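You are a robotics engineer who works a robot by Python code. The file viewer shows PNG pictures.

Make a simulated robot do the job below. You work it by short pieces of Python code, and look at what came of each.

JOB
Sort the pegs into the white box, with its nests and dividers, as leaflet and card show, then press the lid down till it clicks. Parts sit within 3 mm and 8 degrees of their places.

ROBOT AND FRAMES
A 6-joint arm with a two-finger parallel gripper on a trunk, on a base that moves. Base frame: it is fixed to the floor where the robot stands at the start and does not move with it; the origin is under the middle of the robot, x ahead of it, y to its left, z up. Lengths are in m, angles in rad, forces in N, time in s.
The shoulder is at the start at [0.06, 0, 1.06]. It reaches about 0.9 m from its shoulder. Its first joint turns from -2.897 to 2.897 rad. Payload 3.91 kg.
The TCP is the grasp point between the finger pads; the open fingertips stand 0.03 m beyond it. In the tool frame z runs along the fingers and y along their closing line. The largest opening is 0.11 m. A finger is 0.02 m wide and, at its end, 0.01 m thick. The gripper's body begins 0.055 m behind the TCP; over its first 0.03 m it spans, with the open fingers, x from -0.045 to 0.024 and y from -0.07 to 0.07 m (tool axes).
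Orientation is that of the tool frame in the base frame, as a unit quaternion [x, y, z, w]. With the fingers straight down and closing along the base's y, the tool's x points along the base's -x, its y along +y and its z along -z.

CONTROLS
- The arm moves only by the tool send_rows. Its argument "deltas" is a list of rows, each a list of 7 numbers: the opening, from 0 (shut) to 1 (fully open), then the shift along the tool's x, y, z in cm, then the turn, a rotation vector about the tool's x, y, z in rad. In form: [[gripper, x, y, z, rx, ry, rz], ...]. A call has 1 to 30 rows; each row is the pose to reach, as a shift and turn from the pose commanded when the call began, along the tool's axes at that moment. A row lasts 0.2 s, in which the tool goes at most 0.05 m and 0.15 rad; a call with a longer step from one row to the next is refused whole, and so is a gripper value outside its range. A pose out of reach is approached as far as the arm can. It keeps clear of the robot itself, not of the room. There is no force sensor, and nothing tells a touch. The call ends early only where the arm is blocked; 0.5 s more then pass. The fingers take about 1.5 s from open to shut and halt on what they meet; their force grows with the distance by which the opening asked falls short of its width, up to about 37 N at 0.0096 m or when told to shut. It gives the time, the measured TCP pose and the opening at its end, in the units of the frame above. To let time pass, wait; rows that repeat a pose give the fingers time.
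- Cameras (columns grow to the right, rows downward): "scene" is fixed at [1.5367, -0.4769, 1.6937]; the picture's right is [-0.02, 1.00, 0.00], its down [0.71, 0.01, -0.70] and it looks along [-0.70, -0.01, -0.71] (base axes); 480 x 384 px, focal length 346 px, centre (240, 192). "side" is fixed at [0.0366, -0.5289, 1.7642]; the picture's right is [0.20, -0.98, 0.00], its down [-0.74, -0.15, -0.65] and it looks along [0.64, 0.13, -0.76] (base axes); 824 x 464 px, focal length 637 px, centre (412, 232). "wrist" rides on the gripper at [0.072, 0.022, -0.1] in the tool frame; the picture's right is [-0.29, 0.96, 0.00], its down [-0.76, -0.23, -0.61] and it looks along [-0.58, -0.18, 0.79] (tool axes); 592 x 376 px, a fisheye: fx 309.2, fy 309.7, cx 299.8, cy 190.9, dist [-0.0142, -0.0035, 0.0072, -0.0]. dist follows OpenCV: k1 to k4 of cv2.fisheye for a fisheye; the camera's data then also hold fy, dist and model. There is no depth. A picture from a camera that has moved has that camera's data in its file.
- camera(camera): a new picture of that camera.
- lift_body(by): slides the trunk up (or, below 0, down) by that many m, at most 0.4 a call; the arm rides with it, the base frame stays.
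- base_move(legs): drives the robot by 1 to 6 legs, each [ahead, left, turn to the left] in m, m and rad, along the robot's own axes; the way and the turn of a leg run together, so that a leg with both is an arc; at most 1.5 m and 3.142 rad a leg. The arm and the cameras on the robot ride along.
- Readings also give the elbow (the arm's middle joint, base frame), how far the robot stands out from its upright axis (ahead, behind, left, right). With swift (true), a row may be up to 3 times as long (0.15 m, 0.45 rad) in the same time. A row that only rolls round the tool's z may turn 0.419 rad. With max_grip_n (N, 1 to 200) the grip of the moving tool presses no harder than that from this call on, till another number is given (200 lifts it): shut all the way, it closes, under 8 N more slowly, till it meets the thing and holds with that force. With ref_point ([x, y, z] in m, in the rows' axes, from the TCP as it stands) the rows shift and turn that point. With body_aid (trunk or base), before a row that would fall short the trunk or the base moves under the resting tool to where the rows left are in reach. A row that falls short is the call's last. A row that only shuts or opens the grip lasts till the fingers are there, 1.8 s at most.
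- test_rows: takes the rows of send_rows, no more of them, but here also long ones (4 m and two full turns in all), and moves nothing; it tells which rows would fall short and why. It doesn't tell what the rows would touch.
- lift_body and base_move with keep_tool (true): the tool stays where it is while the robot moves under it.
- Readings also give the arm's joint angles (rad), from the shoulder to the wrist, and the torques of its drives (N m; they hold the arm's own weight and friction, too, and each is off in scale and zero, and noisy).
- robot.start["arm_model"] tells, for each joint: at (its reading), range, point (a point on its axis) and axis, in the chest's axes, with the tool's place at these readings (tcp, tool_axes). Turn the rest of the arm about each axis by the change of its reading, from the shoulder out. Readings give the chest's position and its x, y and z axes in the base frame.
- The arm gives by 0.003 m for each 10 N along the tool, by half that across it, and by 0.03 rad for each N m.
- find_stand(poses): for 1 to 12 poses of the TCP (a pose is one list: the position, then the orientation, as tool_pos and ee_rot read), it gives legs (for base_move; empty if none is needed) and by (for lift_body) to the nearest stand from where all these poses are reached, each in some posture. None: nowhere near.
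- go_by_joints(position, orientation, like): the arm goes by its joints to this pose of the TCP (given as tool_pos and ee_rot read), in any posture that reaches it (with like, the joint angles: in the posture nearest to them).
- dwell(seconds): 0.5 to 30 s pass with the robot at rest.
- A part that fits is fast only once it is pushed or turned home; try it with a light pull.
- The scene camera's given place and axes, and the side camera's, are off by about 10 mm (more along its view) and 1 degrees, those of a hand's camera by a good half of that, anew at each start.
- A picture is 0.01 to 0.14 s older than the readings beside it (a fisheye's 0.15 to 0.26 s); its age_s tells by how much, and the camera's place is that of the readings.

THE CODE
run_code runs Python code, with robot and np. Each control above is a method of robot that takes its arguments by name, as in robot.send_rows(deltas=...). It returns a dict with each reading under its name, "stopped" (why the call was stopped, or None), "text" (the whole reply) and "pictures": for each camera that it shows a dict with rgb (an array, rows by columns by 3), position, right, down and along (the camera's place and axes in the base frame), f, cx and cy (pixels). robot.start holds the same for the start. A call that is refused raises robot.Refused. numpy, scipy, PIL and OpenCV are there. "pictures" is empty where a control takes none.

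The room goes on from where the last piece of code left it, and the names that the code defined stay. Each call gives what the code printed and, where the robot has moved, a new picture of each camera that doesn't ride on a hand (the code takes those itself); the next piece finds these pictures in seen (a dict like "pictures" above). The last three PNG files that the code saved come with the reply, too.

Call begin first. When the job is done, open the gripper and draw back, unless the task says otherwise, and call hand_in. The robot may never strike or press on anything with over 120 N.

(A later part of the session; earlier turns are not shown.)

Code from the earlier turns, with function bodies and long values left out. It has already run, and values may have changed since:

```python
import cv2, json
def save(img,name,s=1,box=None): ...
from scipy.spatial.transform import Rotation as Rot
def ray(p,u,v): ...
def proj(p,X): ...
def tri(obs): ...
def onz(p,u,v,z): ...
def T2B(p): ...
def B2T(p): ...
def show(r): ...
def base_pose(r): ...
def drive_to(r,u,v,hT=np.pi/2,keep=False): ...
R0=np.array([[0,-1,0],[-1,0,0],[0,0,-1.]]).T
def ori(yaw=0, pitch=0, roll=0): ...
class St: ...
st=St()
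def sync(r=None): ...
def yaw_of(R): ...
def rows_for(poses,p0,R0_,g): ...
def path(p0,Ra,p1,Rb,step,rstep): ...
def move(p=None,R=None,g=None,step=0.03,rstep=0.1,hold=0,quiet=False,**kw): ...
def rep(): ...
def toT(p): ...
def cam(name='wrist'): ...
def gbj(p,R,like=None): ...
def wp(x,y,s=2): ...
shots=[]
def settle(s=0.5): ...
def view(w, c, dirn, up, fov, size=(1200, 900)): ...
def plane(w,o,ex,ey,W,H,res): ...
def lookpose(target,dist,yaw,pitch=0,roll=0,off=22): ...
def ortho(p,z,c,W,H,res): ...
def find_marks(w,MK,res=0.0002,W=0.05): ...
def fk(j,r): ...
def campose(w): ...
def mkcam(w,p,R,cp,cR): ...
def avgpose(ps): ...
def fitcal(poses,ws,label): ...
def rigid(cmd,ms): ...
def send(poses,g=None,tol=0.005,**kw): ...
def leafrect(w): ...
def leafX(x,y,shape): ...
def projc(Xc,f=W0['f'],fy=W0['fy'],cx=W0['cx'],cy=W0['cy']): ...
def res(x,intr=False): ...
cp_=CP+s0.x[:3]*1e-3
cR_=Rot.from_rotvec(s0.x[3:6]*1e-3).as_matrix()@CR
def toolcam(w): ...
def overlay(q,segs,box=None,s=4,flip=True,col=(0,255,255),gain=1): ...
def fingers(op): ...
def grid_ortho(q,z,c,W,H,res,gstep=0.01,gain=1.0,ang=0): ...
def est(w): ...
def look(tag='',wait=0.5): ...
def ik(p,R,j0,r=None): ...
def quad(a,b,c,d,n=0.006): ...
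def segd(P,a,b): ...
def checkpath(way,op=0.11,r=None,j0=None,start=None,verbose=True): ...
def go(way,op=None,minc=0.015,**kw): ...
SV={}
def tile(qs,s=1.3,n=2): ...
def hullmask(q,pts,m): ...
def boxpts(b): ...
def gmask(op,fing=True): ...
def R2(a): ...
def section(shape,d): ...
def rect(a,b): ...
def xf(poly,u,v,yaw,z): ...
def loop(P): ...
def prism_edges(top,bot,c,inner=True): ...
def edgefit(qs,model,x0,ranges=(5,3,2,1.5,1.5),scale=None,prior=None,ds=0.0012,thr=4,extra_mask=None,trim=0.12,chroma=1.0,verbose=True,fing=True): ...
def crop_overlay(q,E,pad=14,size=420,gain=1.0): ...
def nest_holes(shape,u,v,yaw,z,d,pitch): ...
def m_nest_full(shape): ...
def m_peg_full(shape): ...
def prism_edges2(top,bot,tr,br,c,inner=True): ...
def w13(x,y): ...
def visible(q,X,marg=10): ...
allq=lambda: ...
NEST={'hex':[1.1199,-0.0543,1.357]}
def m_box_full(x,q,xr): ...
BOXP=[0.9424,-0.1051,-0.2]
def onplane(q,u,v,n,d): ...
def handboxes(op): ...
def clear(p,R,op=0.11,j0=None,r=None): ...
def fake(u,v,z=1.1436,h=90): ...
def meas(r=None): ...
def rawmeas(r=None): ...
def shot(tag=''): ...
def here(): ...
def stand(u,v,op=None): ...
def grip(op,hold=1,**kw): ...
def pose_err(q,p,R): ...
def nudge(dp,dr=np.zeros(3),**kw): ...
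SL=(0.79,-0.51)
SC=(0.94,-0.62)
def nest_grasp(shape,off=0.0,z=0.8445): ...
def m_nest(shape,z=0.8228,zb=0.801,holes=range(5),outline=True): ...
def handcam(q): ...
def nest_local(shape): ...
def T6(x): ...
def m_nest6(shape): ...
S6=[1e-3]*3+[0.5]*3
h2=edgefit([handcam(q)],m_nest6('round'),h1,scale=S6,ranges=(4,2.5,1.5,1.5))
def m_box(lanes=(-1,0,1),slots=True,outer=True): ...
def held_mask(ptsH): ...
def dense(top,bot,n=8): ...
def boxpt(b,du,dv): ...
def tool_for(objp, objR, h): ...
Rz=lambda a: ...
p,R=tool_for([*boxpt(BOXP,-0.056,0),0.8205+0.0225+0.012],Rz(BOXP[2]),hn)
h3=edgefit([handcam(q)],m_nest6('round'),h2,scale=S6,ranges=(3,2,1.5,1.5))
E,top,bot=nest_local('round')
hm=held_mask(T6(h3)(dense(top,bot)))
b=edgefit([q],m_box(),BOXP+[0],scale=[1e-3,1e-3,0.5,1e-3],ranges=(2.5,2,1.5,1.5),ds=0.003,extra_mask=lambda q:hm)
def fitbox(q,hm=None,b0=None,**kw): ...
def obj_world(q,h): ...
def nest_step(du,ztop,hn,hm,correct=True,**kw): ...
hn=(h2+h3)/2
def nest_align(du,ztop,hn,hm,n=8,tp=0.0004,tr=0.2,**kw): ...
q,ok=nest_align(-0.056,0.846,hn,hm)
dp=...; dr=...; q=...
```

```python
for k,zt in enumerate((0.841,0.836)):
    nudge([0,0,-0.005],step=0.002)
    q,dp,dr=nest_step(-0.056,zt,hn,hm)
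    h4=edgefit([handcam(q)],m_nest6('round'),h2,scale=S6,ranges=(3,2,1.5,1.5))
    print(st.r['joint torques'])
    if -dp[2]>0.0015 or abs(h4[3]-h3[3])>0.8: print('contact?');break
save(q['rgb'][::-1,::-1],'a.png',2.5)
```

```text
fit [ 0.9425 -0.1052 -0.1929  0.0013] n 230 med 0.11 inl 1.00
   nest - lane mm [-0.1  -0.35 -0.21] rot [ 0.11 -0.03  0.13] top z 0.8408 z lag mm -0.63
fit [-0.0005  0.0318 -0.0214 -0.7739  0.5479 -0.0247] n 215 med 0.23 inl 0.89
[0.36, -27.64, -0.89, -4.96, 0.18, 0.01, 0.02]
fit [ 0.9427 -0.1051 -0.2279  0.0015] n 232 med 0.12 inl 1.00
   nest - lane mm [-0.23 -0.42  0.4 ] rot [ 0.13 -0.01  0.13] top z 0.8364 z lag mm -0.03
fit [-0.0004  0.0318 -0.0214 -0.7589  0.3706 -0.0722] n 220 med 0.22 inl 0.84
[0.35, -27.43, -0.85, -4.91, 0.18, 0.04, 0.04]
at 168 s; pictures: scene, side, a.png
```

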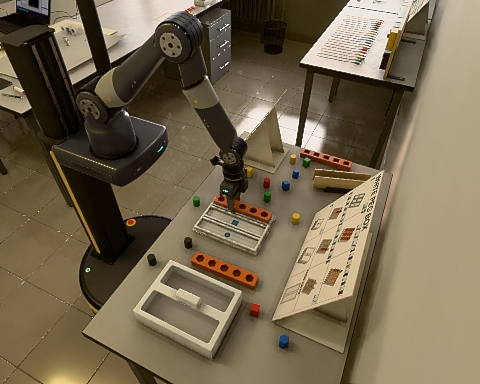

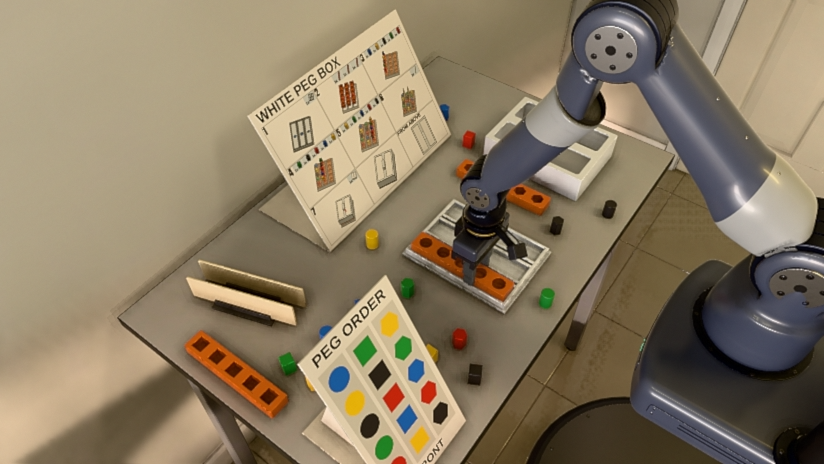

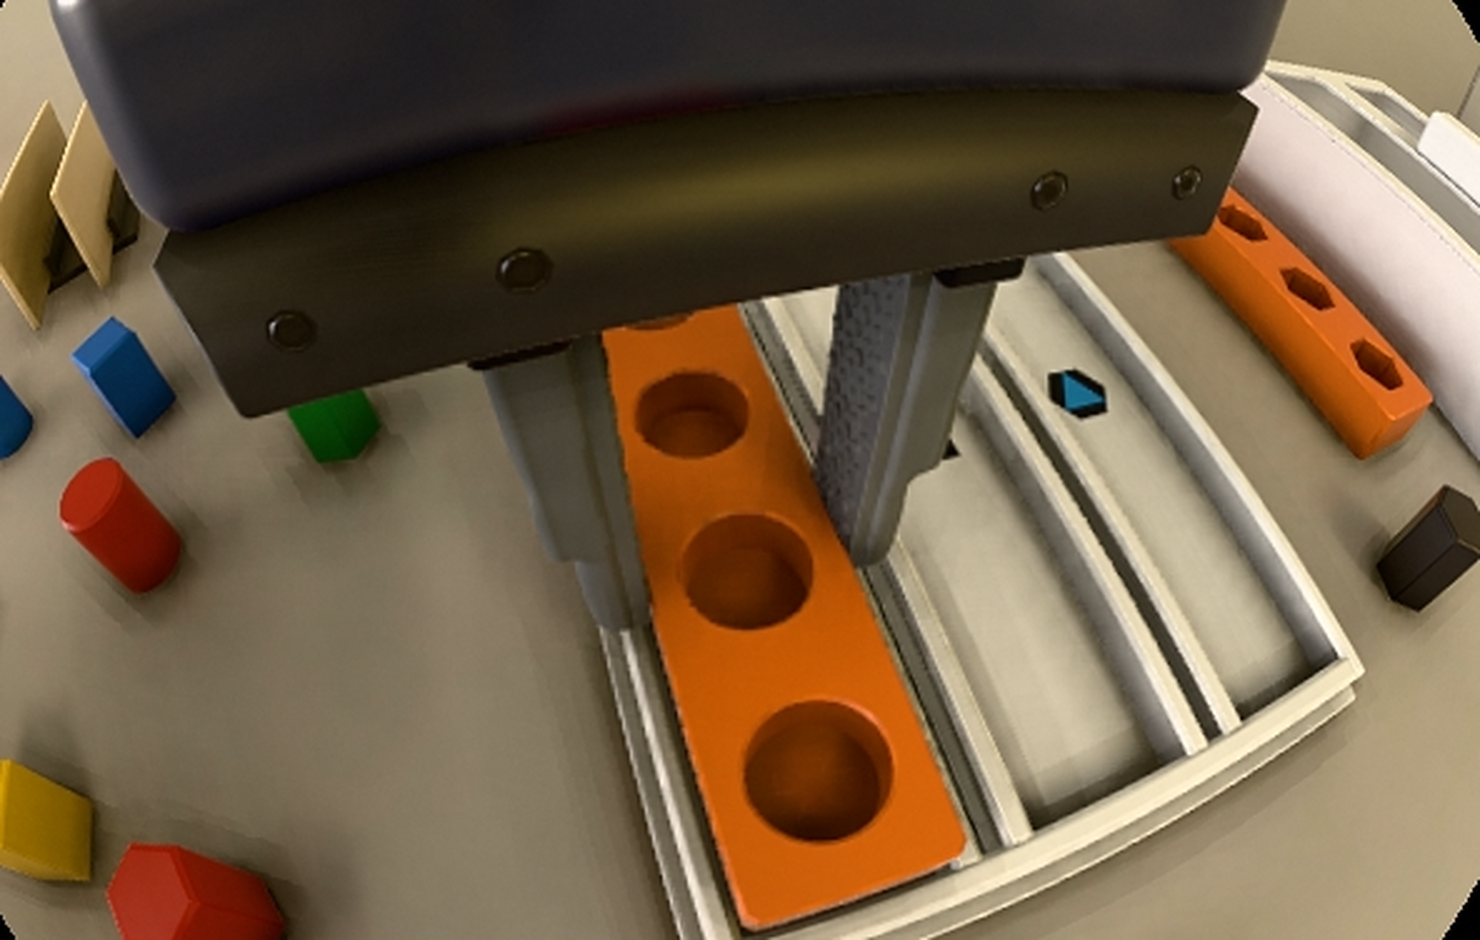

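```python
def jac(j,r=None):
    r=r or st.r;p0,Ra,_=fk(j,r);J=np.zeros((6,7))
    for k in (0,1,3,4,5,6):
        jj=np.array(j,float);jj[k]+=1e-5;p,R,_=fk(jj,r);J[:3,k]=(p-p0)/1e-5;J[3:,k]=Rot.from_matrix(R@Ra.T).as_rotvec()/1e-5
    return J
def fz_est(t0):
    # upward force on the tool from the change of the shoulder and elbow torques
    J=jac(st.r['joint angles']);d=np.array(st.r['joint torques'])-np.array(t0);a=J[2,[1,3]]
    return -float(a@d[[1,3]]/(a@a))
def descend(total,stepz,fmax,t0=None,verbose=True):
    t0=st.r['joint torques'] if t0 is None else t0;done=0;f=0
    while done<total-1e-6:
        s=min(stepz,total-done);move(st.p-[0,0,s],quiet=True,step=0.002,tol=0.02);done+=s
        f=fz_est(t0);pm,_=meas()
        if verbose: print('   z %.4f lag %.1f mm  F %.1f'%(pm[2],(pm[2]-st.p[2])*1000,f),st.r['joint torques'])
        if f>fmax: break
    return f,done
descend(0.010,0.0015,6)
q,dp,dr=nest_step(-0.056,0.831,hn,hm)
h4=edgefit([handcam(q)],m_nest6('round'),h2,scale=S6,ranges=(3,2,1.5,1.5))
```

```text
z 0.8559 lag -0.1 mm  F -1.2 [0.24, -27.74, -0.86, -5.67, 0.17, -0.19, -0.01]
   z 0.8537 lag -0.8 mm  F -1.0 [-0.7, -27.42, -0.95, -6.41, 0.11, -0.8, 0.03]
   z 0.8528 lag -0.2 mm  F 4.6 [-0.16, -24.95, -0.91, -5.94, 0.37, -0.6, 0.0]
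   z 0.8529 lag 1.4 mm  F 9.3 [-0.4, -22.79, -0.8, -5.69, 0.34, -0.86, -0.05]
fit [ 0.9431 -0.1054 -0.2521  0.0003] n 252 med 0.10 inl 1.00
   nest - lane mm [-0.77 -0.01  0.62] rot [-0.14  0.09 -0.02] top z 0.8316 z lag mm 1.34
fit [-0.0005  0.0318 -0.0214 -0.7569 -0.1101 -0.0434] n 221 med 0.21 inl 0.87
at 170 s; pictures: scene, side
```

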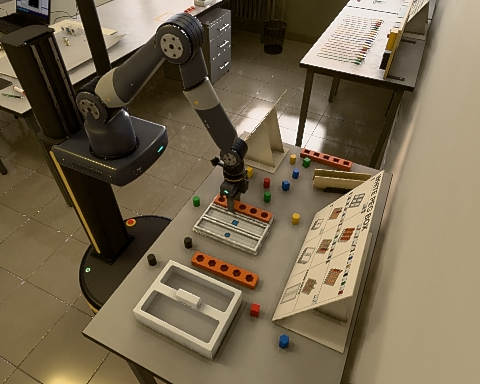

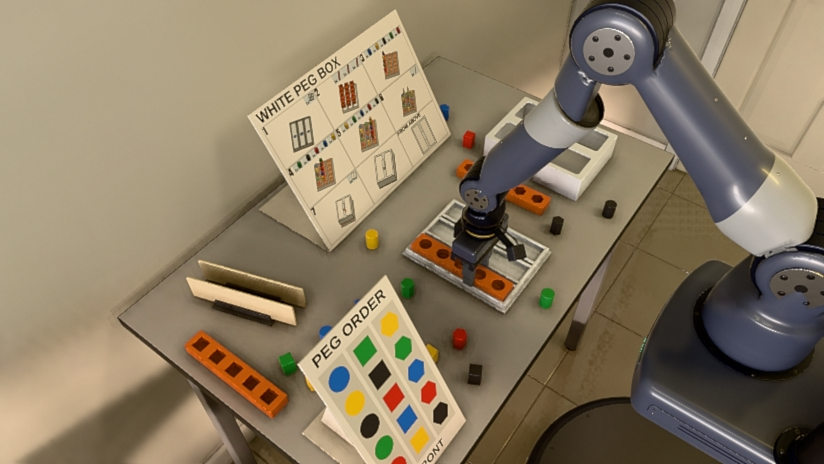

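```python
move(st.p+[0,0,0.0012],quiet=True)
grip(0.052)
nudge([0,0,0.03],step=0.01)
go([([0.90,-0.13,0.96],ori(0))],g=1.0)
q=look();b=fitbox(q,lanes=(0,1))
x=edgefit([q],m_nest('round',0.831,0.821,outline=False),[*boxpt(BOXP,-0.056,0),-0.2,0],scale=[1e-3,1e-3,0.5,1e-3],ranges=(3,2,1.5,1.5))
save(q['rgb'][::-1,::-1],'a.png',2)
go([([0.96,-0.16,1.0],ori(0))],g=0.056/0.11)
stand(*SL)
p,R=nest_grasp('square',0.0)
go([([0.76,0.03,0.99],R),([0.60,0.07,0.97],R),(p+[0,0,0.09],R),(p+[0,0,0.04],R)])
q=look('sn');rep()
x=edgefit([q],m_nest('square'),NEST['square']+[0],scale=[1e-3,1e-3,0.5,1e-3],ranges=(8,5,2.5,1.5,1.5),prior=[1,1,10,0.001])
save(overlay(q,m_nest('square')(x,q,x),None,2.5),'b.png')
```

```text
clearance 0.174 ('card', 'body') min|j5| 0.60 min j3 1.64 ik err 0.0000 end j [-0.09  0.75  0.    1.64  0.    0.75  0.09]
t 173.4 p [ 0.9008 -0.1308  0.9586] err mm [ 0.8 -0.8 -1.4] rot err deg [ 0.16 -0.06 -0.16] yaw -0.2 open 0.1102
fit [ 0.9436 -0.1049 -0.2646 -0.    ] n 475 med 0.15 inl 0.93
fit [ 0.8868 -0.1043 -0.2408  0.0003] n 233 med 0.17 inl 0.97
clearance 0.184 ('card', 'fingers') min|j5| 0.76 min j3 1.67 ik err 0.0000 end j [ 0.06  0.6   0.    1.74  0.    0.8  -0.05]
t 175.0 p [ 0.9614 -0.1612  0.9982] err mm [ 1.4 -1.2 -1.8] rot err deg [ 0.05 -0.   -0.14] yaw -0.1 open 0.0566
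base T [ 0.7902 -0.5102  1.145 ] heading T 90.15967484858534 stopped None
clearance 0.054 ('card', 'cam') min|j5| 0.81 min j3 0.88 ik err 0.0000 end j [-0.51  1.24  0.    0.88 -0.    1.02  0.52]
t 182.4 p [0.4919 0.0773 0.882 ] err mm [ 0.3  0.9 -2.5] rot err deg [ 0.02 -0.22  0.28] yaw -0.0 open 0.0566
t 182.9 p [0.4919 0.0772 0.8825] err mm [ 0.3  0.9 -2. ] rot err deg [ 0.09 -0.18  0.28] yaw -0.0 open 0.0566
fit [ 0.4901  0.0776 -0.1267 -0.0006] n 377 med 0.23 inl 0.90
at 183 s; pictures: scene, side, a.png, b.png
```

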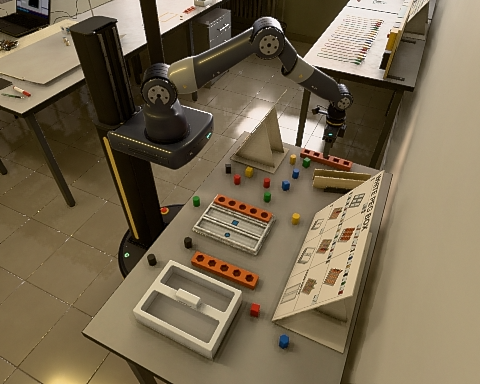

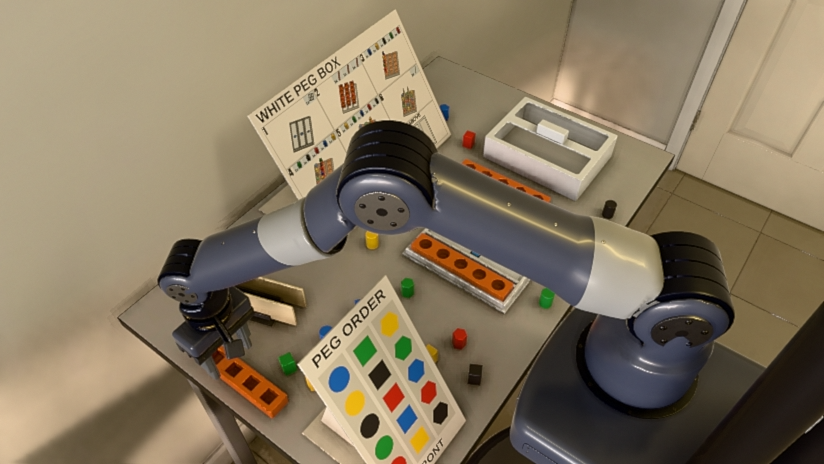

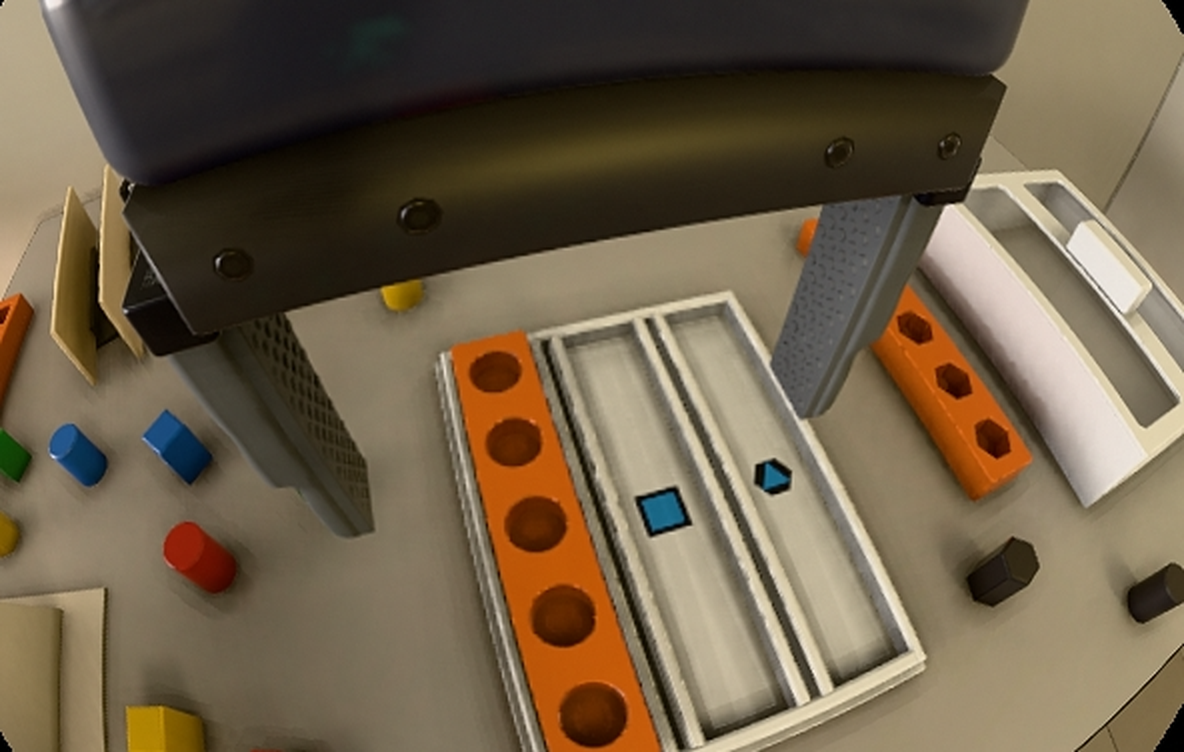

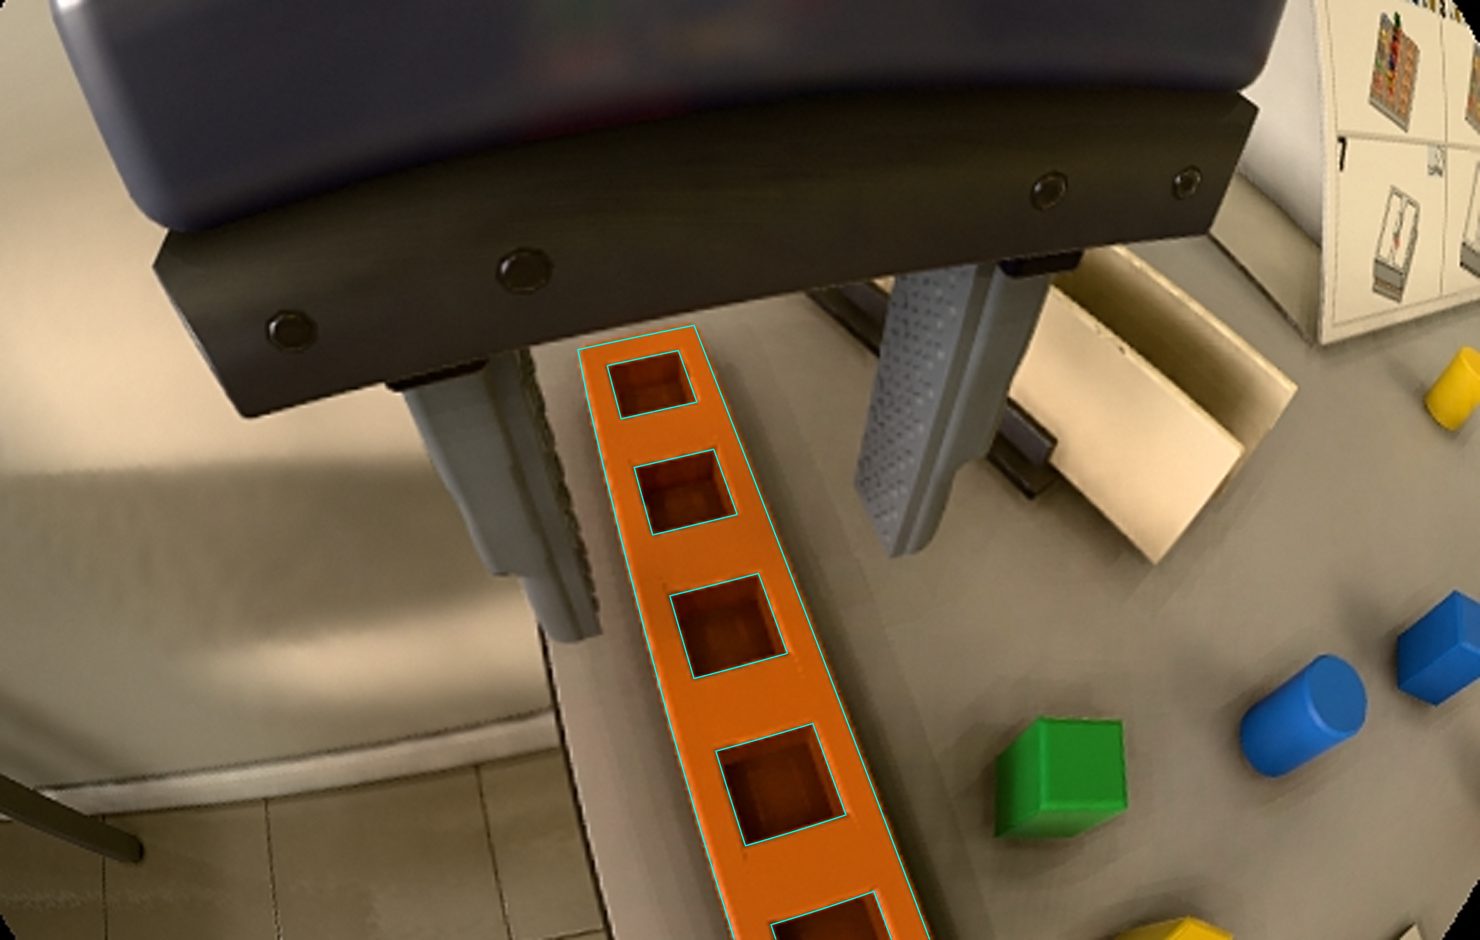

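```python
def pick_nest(shape,q,x):
    NEST[shape]=list(x[:3])
    p,R=nest_grasp(shape,-0.032,0.8443+x[3]*0.6)
    dp,dr=pose_err(q,p+[0,0,0.018],R);print(checkpath([(st.p+dp,R),(p,R)],0.056));nudge(dp,dr,step=0.01)
    q=look();x=edgefit([q],m_nest(shape),list(x[:3])+[0],scale=[1e-3,1e-3,0.5,1e-3],ranges=(4,2.5,1.5,1.5),prior=[1,1,10,0.001])
    NEST[shape]=list(x[:3]);p,R=nest_grasp(shape,-0.032,0.8443+x[3]*0.6)
    dp,dr=pose_err(q,p,R);assert np.abs(dp[:2]).max()<0.004;nudge(dp*[0.6,0.6,1],dr*0.6,step=0.006)
    q=look();h0=edgefit([handcam(q)],m_nest6(shape),[0,0.032,-0.0215,0,0,0],scale=S6,ranges=(4,2.5,1.5,1.5))
    assert abs(h0[0])<0.002 and abs(h0[2]+0.0215)<0.0015
    print(grip(0.0))
    nudge([0,0,0.012],step=0.006)
    q=look();h=edgefit([handcam(q)],m_nest6(shape),h0,scale=S6,ranges=(4,2.5,1.5,1.5))
    return q,h
q,h2=pick_nest('square',q,x)
save(overlay(handcam(q),m_nest6('square')(h2,handcam(q),h2),None,2),'a.png')
assert 0.035<st.r['opening']<0.039
go([([0.49,0.05,0.94],ori(0)),([0.60,0.05,0.96],ori(0)),([0.70,0.02,0.96],ori(0)),([0.76,-0.02,0.96],ori(0)),([0.80,-0.06,0.96],ori(0))],step=0.02)
stand(*SC)
def hover_nest(shape,du,h2):
    hn=h2.copy();hn[3]+=0.4;hn[4]=0.1
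    p,R=tool_for([*boxpt(BOXP,du,0),0.8205+0.0225+0.014],Rz(BOXP[2]),hn)
    go([(p+[0,0,0.05],R),(p,R)],step=0.02)
    q=look();h3=edgefit([handcam(q)],m_nest6(shape),h2,scale=S6,ranges=(3,2,1.5,1.5))
    E,top,bot=nest_local(shape);hm=held_mask(T6(h3)(dense(top,bot)))
    hn=(h2+h3)/2;hn[3]+=0.4;hn[4]=0.1
    return q,hn,hm
def placed_mask(q,lanes):
    m=np.zeros((376,592),np.uint8)
    for k in lanes:
        s=rect(0.0372,0.2025)+[0.056*k,0];hullmask(q,dense(xf(s,*BOXP,0.831),xf(s,*BOXP,0.820)),m)
    return cv2.dilate(m,np.ones((3,3),np.uint8))
PLACED=[-1]
def fitbox(q,hm=None,b0=None,**kw):
    m=placed_mask(q,PLACED)|(hm if hm is not None else 0)
    return edgefit([q],m_box(**kw),(list(b0[:3]) if b0 is not None else BOXP)+[0],scale=[1e-3,1e-3,0.5,1e-3],ranges=(2.5,2,1.5,1.5),ds=0.003,extra_mask=lambda q:m,prior=[0.01,0.01,2,0.001])
q,hn,hm=hover_nest('square',0,h2)
b=fitbox(q,hm);save(overlay(q,m_box()(b,q,b),None,2.5),'b.png')
```

```text
clearance 0.061 ('card', 'forearm') min|j5| 0.88 min j3 0.96 ik err 0.0000 end j [-0.54  1.25  0.    1.    0.    0.88  0.55]
(np.float64(0.06063589723528372), np.float64(0.8839171256433372), np.float64(3.826504730252532e-16))
fit [ 0.4896  0.0775 -0.1204 -0.0002] n 358 med 0.32 inl 0.86
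fit [ 0.0003  0.0323 -0.0217 -0.5017  0.5994  0.1919] n 317 med 0.30 inl 0.85
0.0373
fit [-0.0005  0.0319 -0.0217 -0.4151  1.0543  0.05  ] n 294 med 0.29 inl 0.81
clearance 0.023 ('card', 'cam') min|j5| 0.67 min j3 1.02 ik err 0.0000 end j [ 0.03  0.67  0.    1.8   0.    0.67 -0.03]
t 195.6 p [ 0.8002 -0.058   0.9596] err mm [ 0.2  2.  -0.4] rot err deg [-0.02  0.07 -0.03] yaw -0.0 open 0.0373
base T [ 0.94   -0.6215  1.1441] heading T 90.07763852506801 stopped None
clearance 0.226 ('card', 'body') min|j5| 0.55 min j3 1.66 ik err 0.0000 end j [ 0.01  0.93  0.    1.66 -0.    0.55 -0.  ]
t 199.2 p [ 0.9431 -0.137   0.8782] err mm [ 0.4  0.  -0.5] rot err deg [-0.11  0.13  0.12] yaw -0.1 open 0.0373
fit [-0.0005  0.0318 -0.0215 -0.5939  0.8727  0.0025] n 294 med 0.24 inl 0.83
fit [ 0.9427 -0.1048 -0.3388 -0.0006] n 124 med 0.13 inl 0.88
at 200 s; pictures: scene, side, a.png, b.png
```

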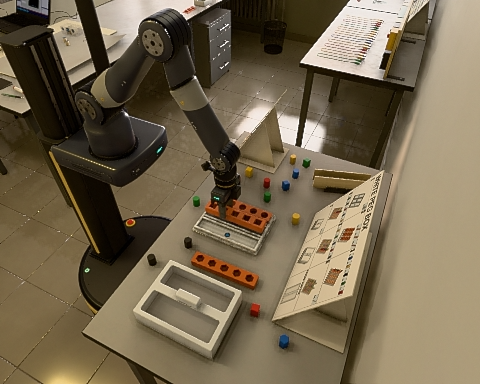

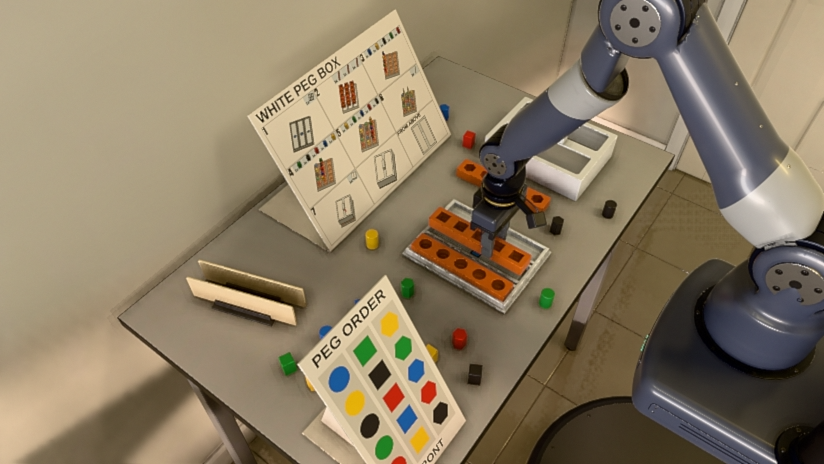

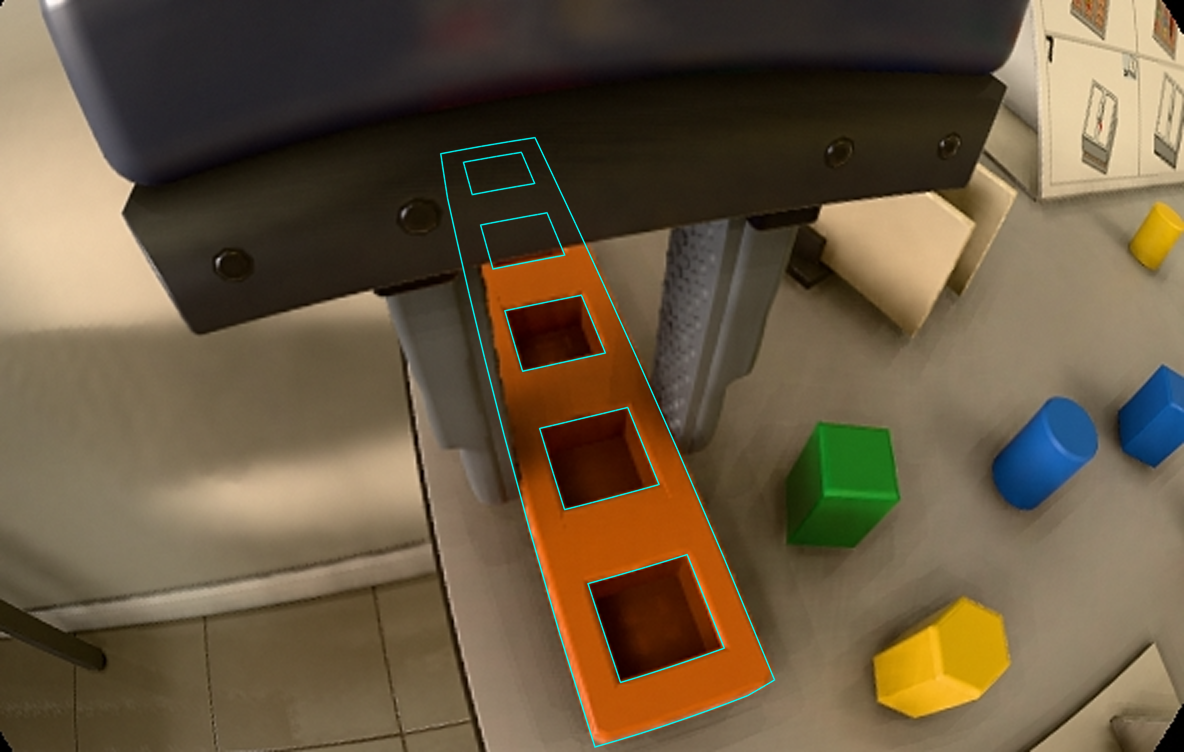

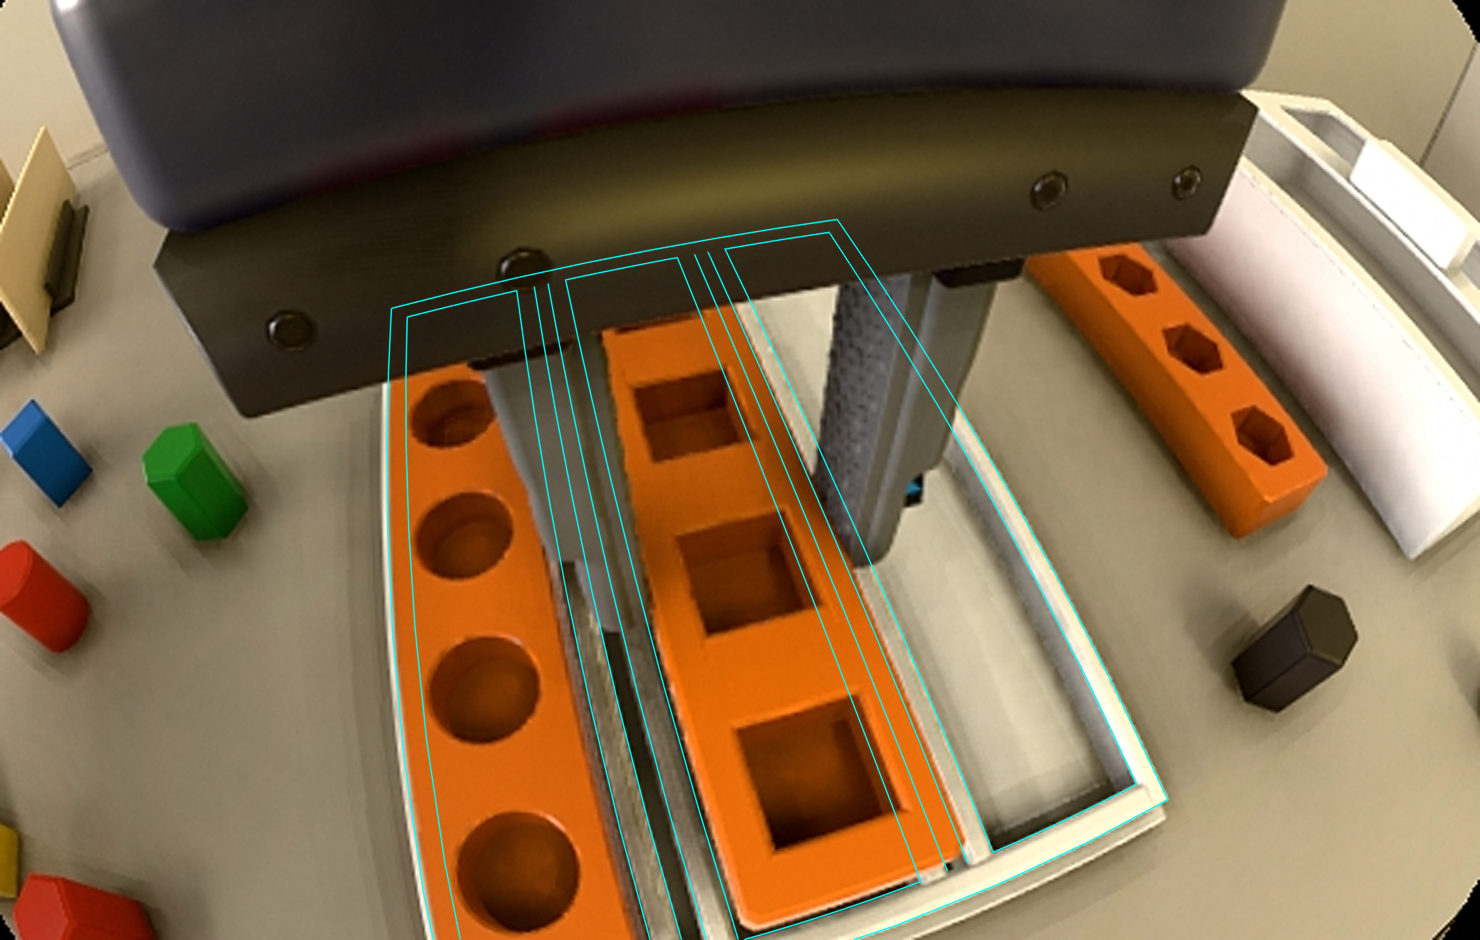

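```python
def insert_nest(shape,du,hn,hm):
    q,ok=nest_align(du,0.846,hn,hm,tp=0.0005,tr=0.28);print(ok)
    assert ok
    t0=st.r['joint torques']
    f,d=descend(0.012,0.003,5,t0)
    if f>5: print('early contact');return False
    f,d=descend(0.008,0.0015,6,t0)
    q,dp,dr=nest_step(du,0.831,hn,hm)
    if abs(dp[2])>0.0015: print('height off');return False
    move(st.p+[0,0,0.0012],quiet=True)
    grip(0.045);nudge([0,0,0.03],step=0.008)
    return True
ok=insert_nest('square',0,hn,hm)
if ok:
    PLACED=[-1,0]
    go([([0.95,-0.13,0.96],ori(0))],g=1.0)
    q=look();b=fitbox(q)
    x=edgefit([q],m_nest('square',0.831,0.821,outline=False),[*boxpt(BOXP,0,0),-0.2,0],scale=[1e-3,1e-3,0.5,1e-3],ranges=(3,2,1.5,1.5))
    save(q['rgb'][::-1,::-1],'a.png',2)
    p,R=nest_grasp('hex',-0.032)
    grip(0.054)
    go([(p+[0,0,0.11],R),(p+[0,0,0.045],R)])
    q=look('hn')
    x=edgefit([q],m_nest('hex'),NEST['hex']+[0],scale=[1e-3,1e-3,0.5,1e-3],ranges=(5,2.5,1.5,1.5),prior=[1,1,10,0.001])
    save(overlay(q,m_nest('hex')(x,q,x),None,2),'b.png')
    print('lid near left top', tri([(SV['r1'],*w13(545,472)),(SV['r3'],*w13(598,712-489))]), 'far left top',tri([(SV['r1'],*w13(412,187)),(SV['r2'],*w13(1019-770,239)),(SV['r4'],*w13(1142-770,917-489))]))
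```

```text
fit [ 0.9427 -0.1049 -0.3219 -0.0005] n 122 med 0.12 inl 0.89
   nest - lane mm [-0.06 -0.31 10.43] rot [-0.23  0.12  0.24] top z 0.8564 z lag mm -0.57
fit [ 0.9426 -0.1047 -0.4158 -0.0001] n 127 med 0.14 inl 0.82
   nest - lane mm [-0.25  0.05  0.47] rot [-0.17  0.12  0.25] top z 0.8465 z lag mm -0.01
True
   z 0.8639 lag -1.3 mm  F 0.1 [0.45, -27.14, -0.85, -5.29, 0.19, -0.04, 0.02]
   z 0.8622 lag 0.1 mm  F 1.5 [1.42, -26.63, -0.92, -4.89, 0.07, -0.07, -0.02]
   z 0.8581 lag -1.0 mm  F 1.1 [0.97, -26.8, -0.94, -4.88, 0.21, -0.02, 0.0]
   z 0.8562 lag 0.1 mm  F -0.8 [0.82, -27.26, -0.9, -6.31, -0.07, -0.62, 0.04]
   z 0.8542 lag -0.4 mm  F -0.4 [0.78, -27.4, -0.86, -5.3, 0.16, -0.05, -0.01]
   z 0.8536 lag 0.4 mm  F 0.9 [0.32, -26.96, -0.9, -4.68, 0.03, 0.0, 0.04]
   z 0.8537 lag 2.0 mm  F 9.2 [0.32, -23.31, -0.85, -3.95, 0.02, -0.38, 0.05]
fit [ 0.9421 -0.1053 -0.2775 -0.0004] n 147 med 0.12 inl 0.90
   nest - lane mm [-0.47 -0.18  1.  ] rot [-0.25  0.09  0.2 ] top z 0.8320 z lag mm 2.07
clearance 0.228 ('card', 'body') min|j5| 0.60 min j3 1.65 ik err 0.0000 end j [ 0.02  0.75  0.    1.65  0.    0.75 -0.02]
t 209.2 p [ 0.9505 -0.129   0.9612] err mm [0.5 1.  1.2] rot err deg [ 0.06 -0.03 -0.1 ] yaw -0.1 open 0.1096
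fit [ 0.9425 -0.1048 -0.2578 -0.0003] n 336 med 0.23 inl 0.80
fit [ 0.9425 -0.1047 -0.194   0.0002] n 356 med 0.16 inl 0.98
clearance 0.204 ('leaflet', 'fingers') min|j5| 0.76 min j3 1.34 ik err 0.0000 end j [ 0.36  1.03  0.    1.34  0.    0.77 -0.39]
t 214.1 p [ 1.1221 -0.0869  0.8898] err mm [ 1.5 -0.6  0.3] rot err deg [0.04 0.05 0.14] yaw 1.5 open 0.0538
fit [ 1.1205 -0.0549  1.491  -0.    ] n 356 med 0.25 inl 0.94
lid near left top (array([ 1.1841, -0.192 ,  0.8619]), [0.0007, 0.0007]) far left top (array([1.1839, 0.0323, 0.858 ]), [0.0011, 0.0012, 0.0009])
at 215 s; pictures: scene, side, a.png, b.png
```

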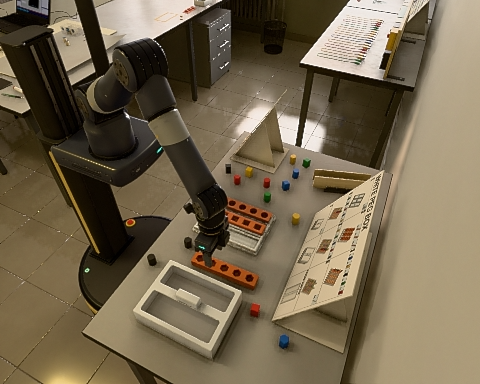

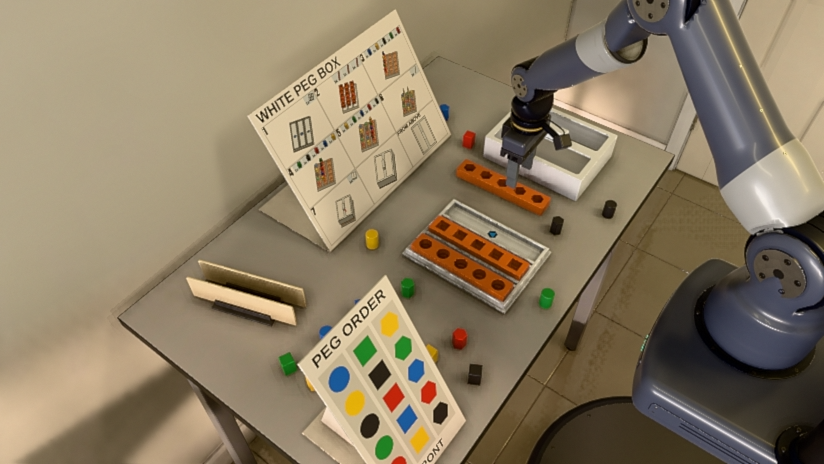

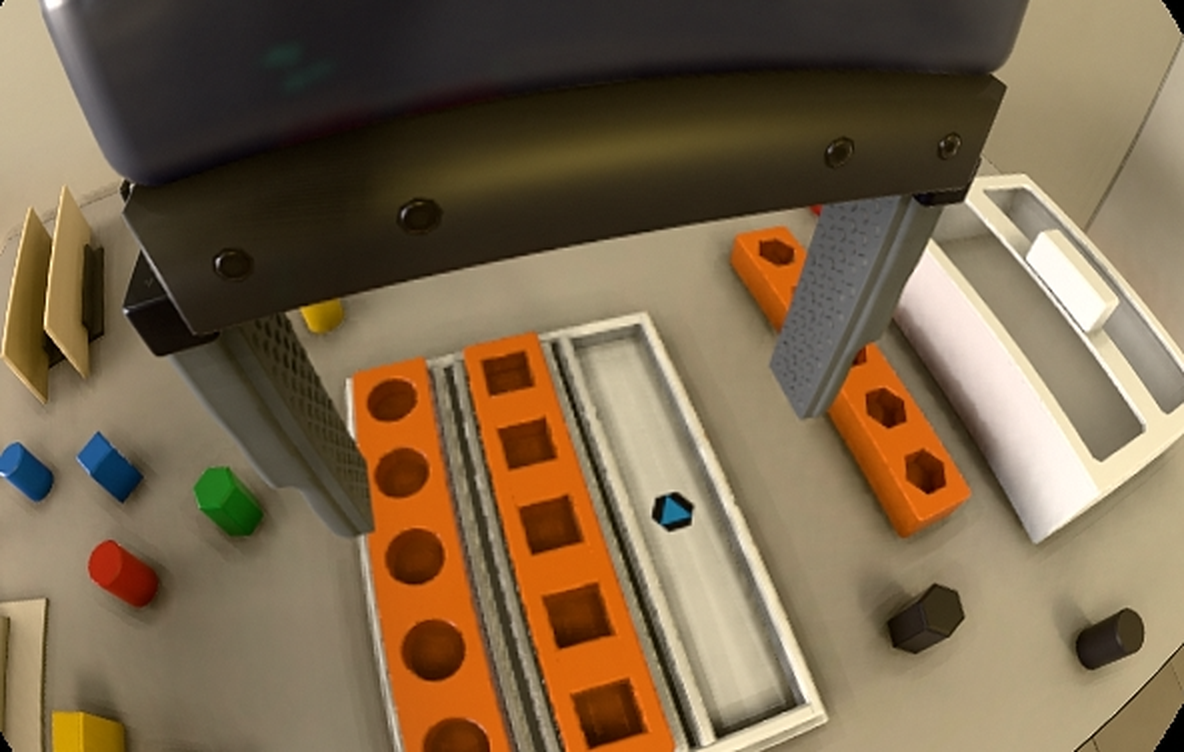

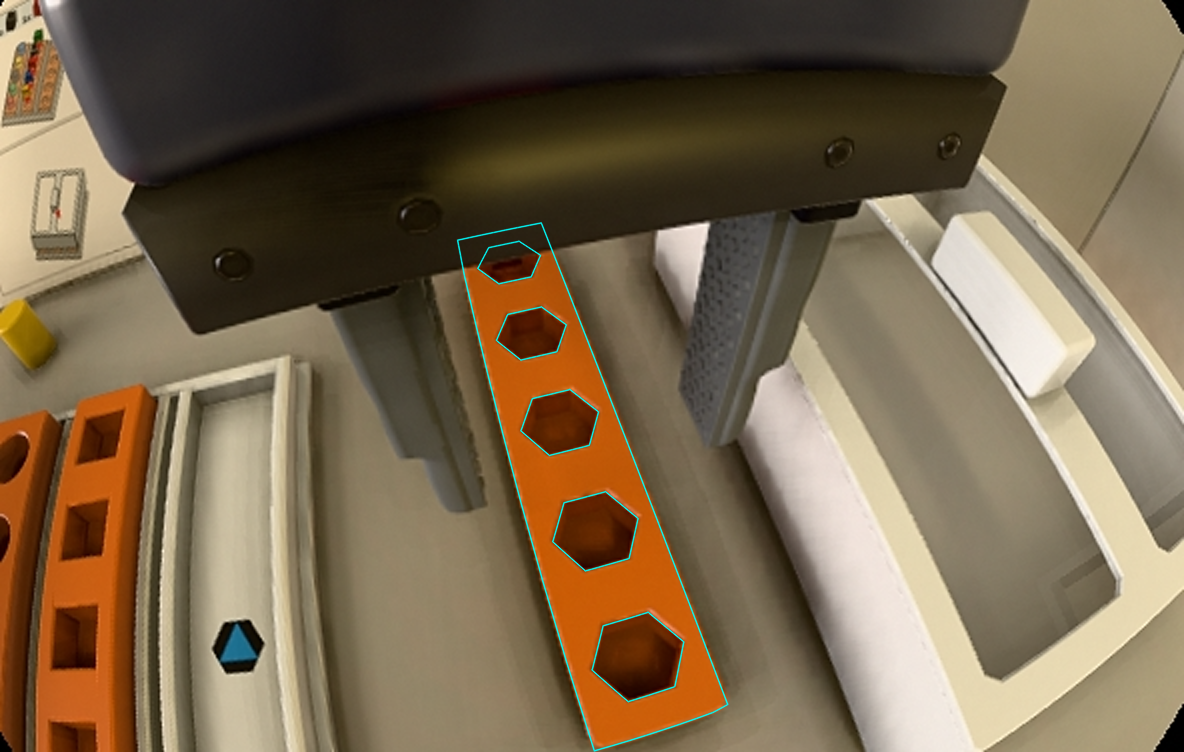

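```python
q,h2=pick_nest('hex',q,x)
assert 0.035<st.r['opening']<0.039
go([([1.12,-0.087,0.92],ori(1))],step=0.02)
REL={'round':[-0.0568,0.0003,0.0],'square':[0.0,0.0001,0.05]}
def m_box_nests(shapes):
    mb=m_box(lanes=(1,),slots=False)
    def m(x,q,xr):
        E=list(mb(x,q,xr))
        for s in shapes:
            c=boxpt(x,*REL[s][:2]);E+=list(m_nest(s,0.8312,0.821,outline=False)([*c,x[2]+REL[s][2],x[3]],q,xr))
        return E
    return m
def fitbox(q,hm=None,b0=None,**kw):
    return edgefit([q],m_box_nests(['round','square']),BOXP+[0],scale=[1e-3,1e-3,0.5,1e-3],ranges=(2.5,2,1.5,1.5),ds=0.002,extra_mask=(lambda q:hm) if hm is not None else None,prior=[0.01,0.01,2,0.001])
q,hn,hm=hover_nest('hex',0.056,h2)
b=fitbox(q,hm);save(overlay(q,m_box_nests(['round','square'])(b,q,b),None,2.5),'b.png')
```

```text
clearance 0.190 ('leaflet', 'motor') min|j5| 0.69 min j3 1.32 ik err 0.0000 end j [ 0.36  1.13  0.    1.32  0.    0.69 -0.39]
(np.float64(0.19041022644251104), np.float64(0.6918671895195482), np.float64(2.6182551278512675e-16))
fit [ 1.1204 -0.055   1.5533  0.    ] n 313 med 0.23 inl 0.92
fit [ 0.0004  0.0318 -0.0214 -0.4053  0.3193 -0.0387] n 281 med 0.23 inl 0.90
0.037
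fit [-0.0005  0.0318 -0.0215 -0.5118  0.4689 -0.0583] n 259 med 0.22 inl 0.88
clearance 0.200 ('leaflet', 'fingers') min|j5| 0.73 min j3 1.34 ik err 0.0000 end j [ 0.36  0.96  0.    1.36  0.    0.82 -0.38]
t 221.0 p [ 1.1204 -0.0883  0.9204] err mm [ 0.4 -1.3  0.4] rot err deg [-0.21  0.13 -0.07] yaw 0.9 open 0.037
clearance 0.223 ('leaflet', 'fingers') min|j5| 0.56 min j3 1.41 ik err 0.0000 end j [ 0.13  0.94  0.    1.65 -0.    0.56 -0.13]
t 223.9 p [ 0.9997 -0.1376  0.8783] err mm [ 1.  -0.5 -0.1] rot err deg [-0.15  0.06  0.11] yaw -0.0 open 0.037
fit [-0.0005  0.0317 -0.0215 -0.714   0.3507 -0.1244] n 256 med 0.26 inl 0.83
fit [ 0.943  -0.1051 -0.0834  0.0009] n 230 med 0.17 inl 0.99
at 224 s; pictures: scene, side, b.png
```

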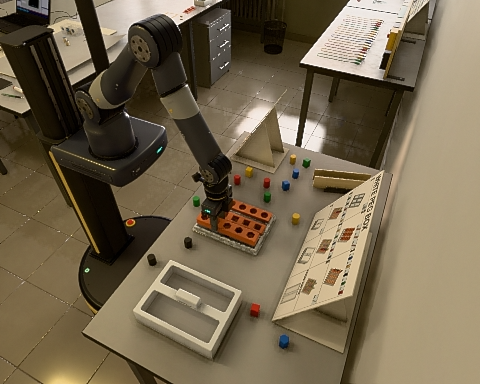

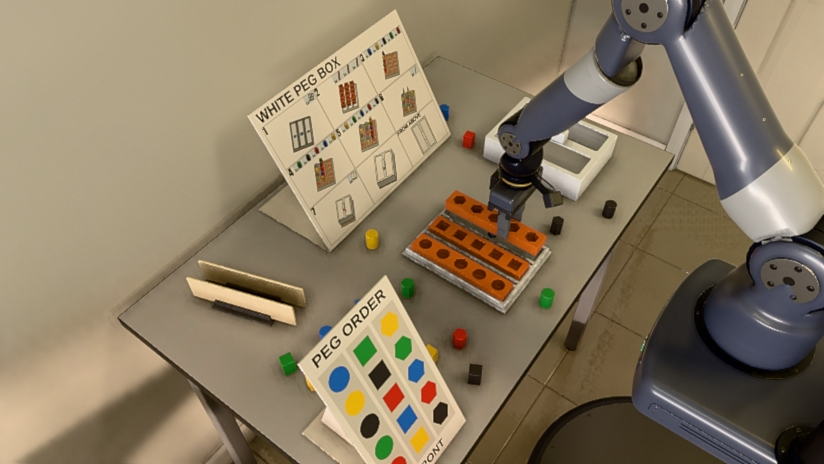

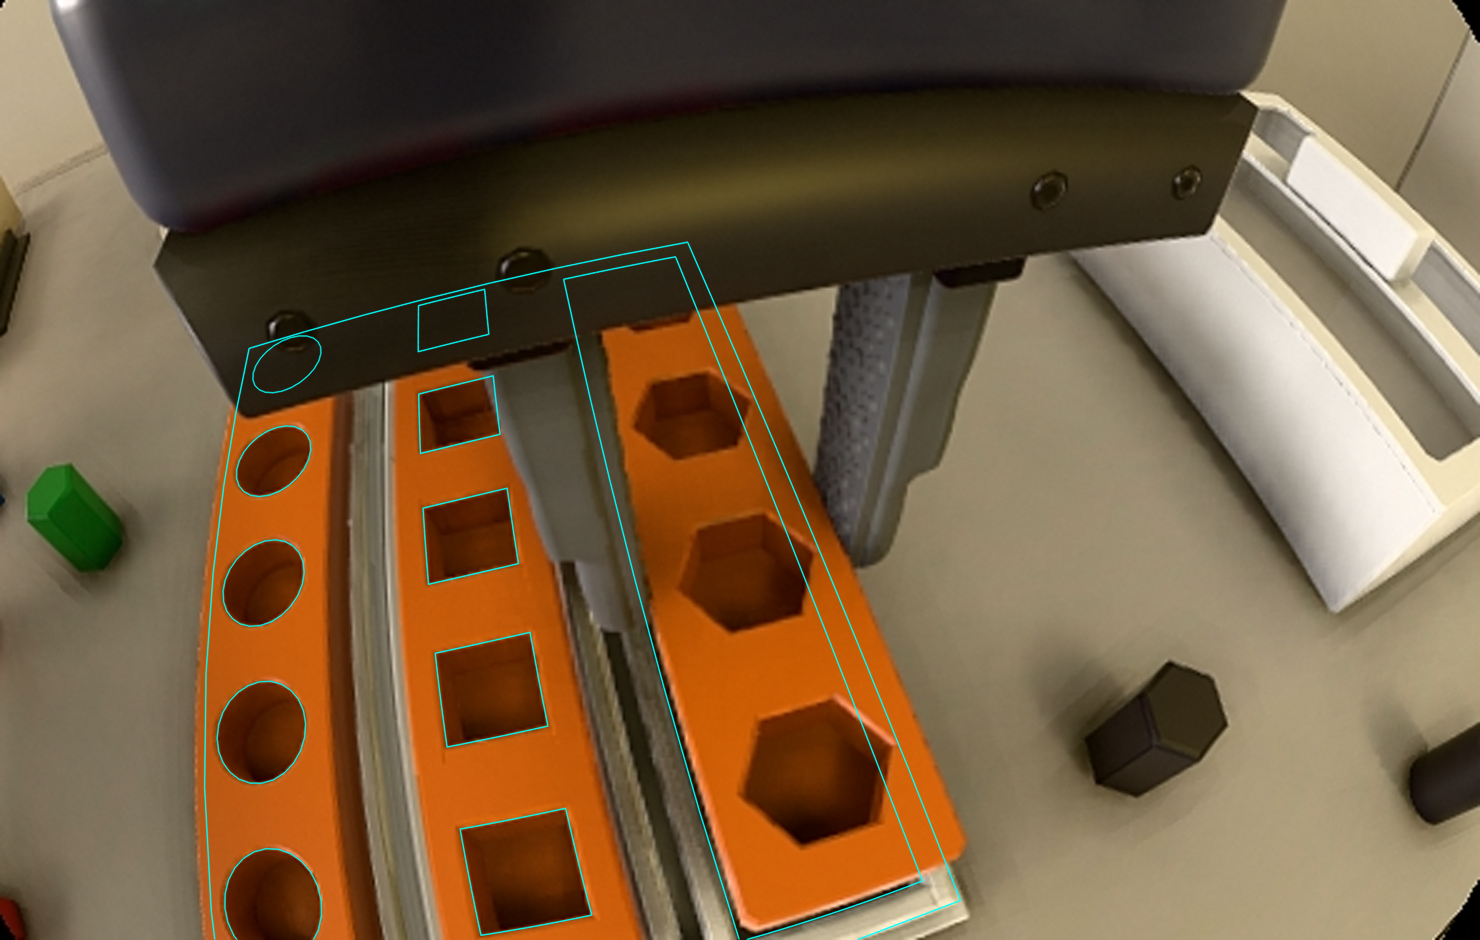

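```python
ok=insert_nest('hex',0.056,hn,hm)
if ok:
    PLACED=[-1,0,1];qs=[]
    for p,R in [([0.96,-0.14,0.97],ori(0)),([0.95,-0.10,0.92],ori(0)),([0.95,-0.11,0.93],ori(-90))]:
        go([(p,R)],g=1.0);qs.append(look('nests'))
    NB={}
    for s,du in (('round',-0.056),('square',0),('hex',0.056)):
        NB[s]=edgefit(qs,m_nest(s,0.8312,0.821,outline=False),[*boxpt(BOXP,du,0),-0.2,0],scale=[1e-3,1e-3,0.5,1e-3],ranges=(3,2,1.5,1.5))
    save(tile(qs[::2],1.4),'a.png')
    save(qs[1]['rgb'][::-1,::-1],'b.png',5,(150,100,420,376))
```

```text
fit [ 0.9431 -0.1051 -0.0735  0.0008] n 231 med 0.19 inl 0.97
   nest - lane mm [ 0.14 -0.41 11.29] rot [-0.22  0.07 -0.08] top z 0.8573 z lag mm 0.36
fit [ 0.9433 -0.1055 -0.0951  0.0004] n 220 med 0.18 inl 0.96
   nest - lane mm [ 0.17 -0.31 -0.56] rot [-0.26  0.06 -0.1 ] top z 0.8454 z lag mm -0.05
True
   z 0.8645 lag 0.4 mm  F 0.5 [0.69, -27.61, -0.78, -4.74, 0.26, 0.14, 0.02]
   z 0.8608 lag -0.2 mm  F 1.6 [0.39, -26.84, -0.93, -5.51, 0.25, -0.01, 0.01]
   z 0.8588 lag 0.8 mm  F 0.5 [0.55, -27.47, -0.79, -5.24, 0.17, -0.03, 0.03]
   z 0.8553 lag 0.3 mm  F 0.3 [-0.01, -27.58, -0.81, -5.19, 0.13, -0.04, 0.06]
   z 0.8541 lag 0.6 mm  F 0.0 [0.5, -27.63, -0.86, -5.39, 0.07, 0.2, 0.07]
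   z 0.8542 lag 2.2 mm  F 8.4 [0.85, -24.09, -0.83, -4.13, 0.21, -0.37, -0.01]
fit [ 0.9433 -0.1059 -0.0593  0.0008] n 210 med 0.20 inl 0.97
   nest - lane mm [-0.19 -0.23  1.48] rot [-0.16  0.15 -0.  ] top z 0.8325 z lag mm 1.93
height off
at 231 s; pictures: scene, side
```

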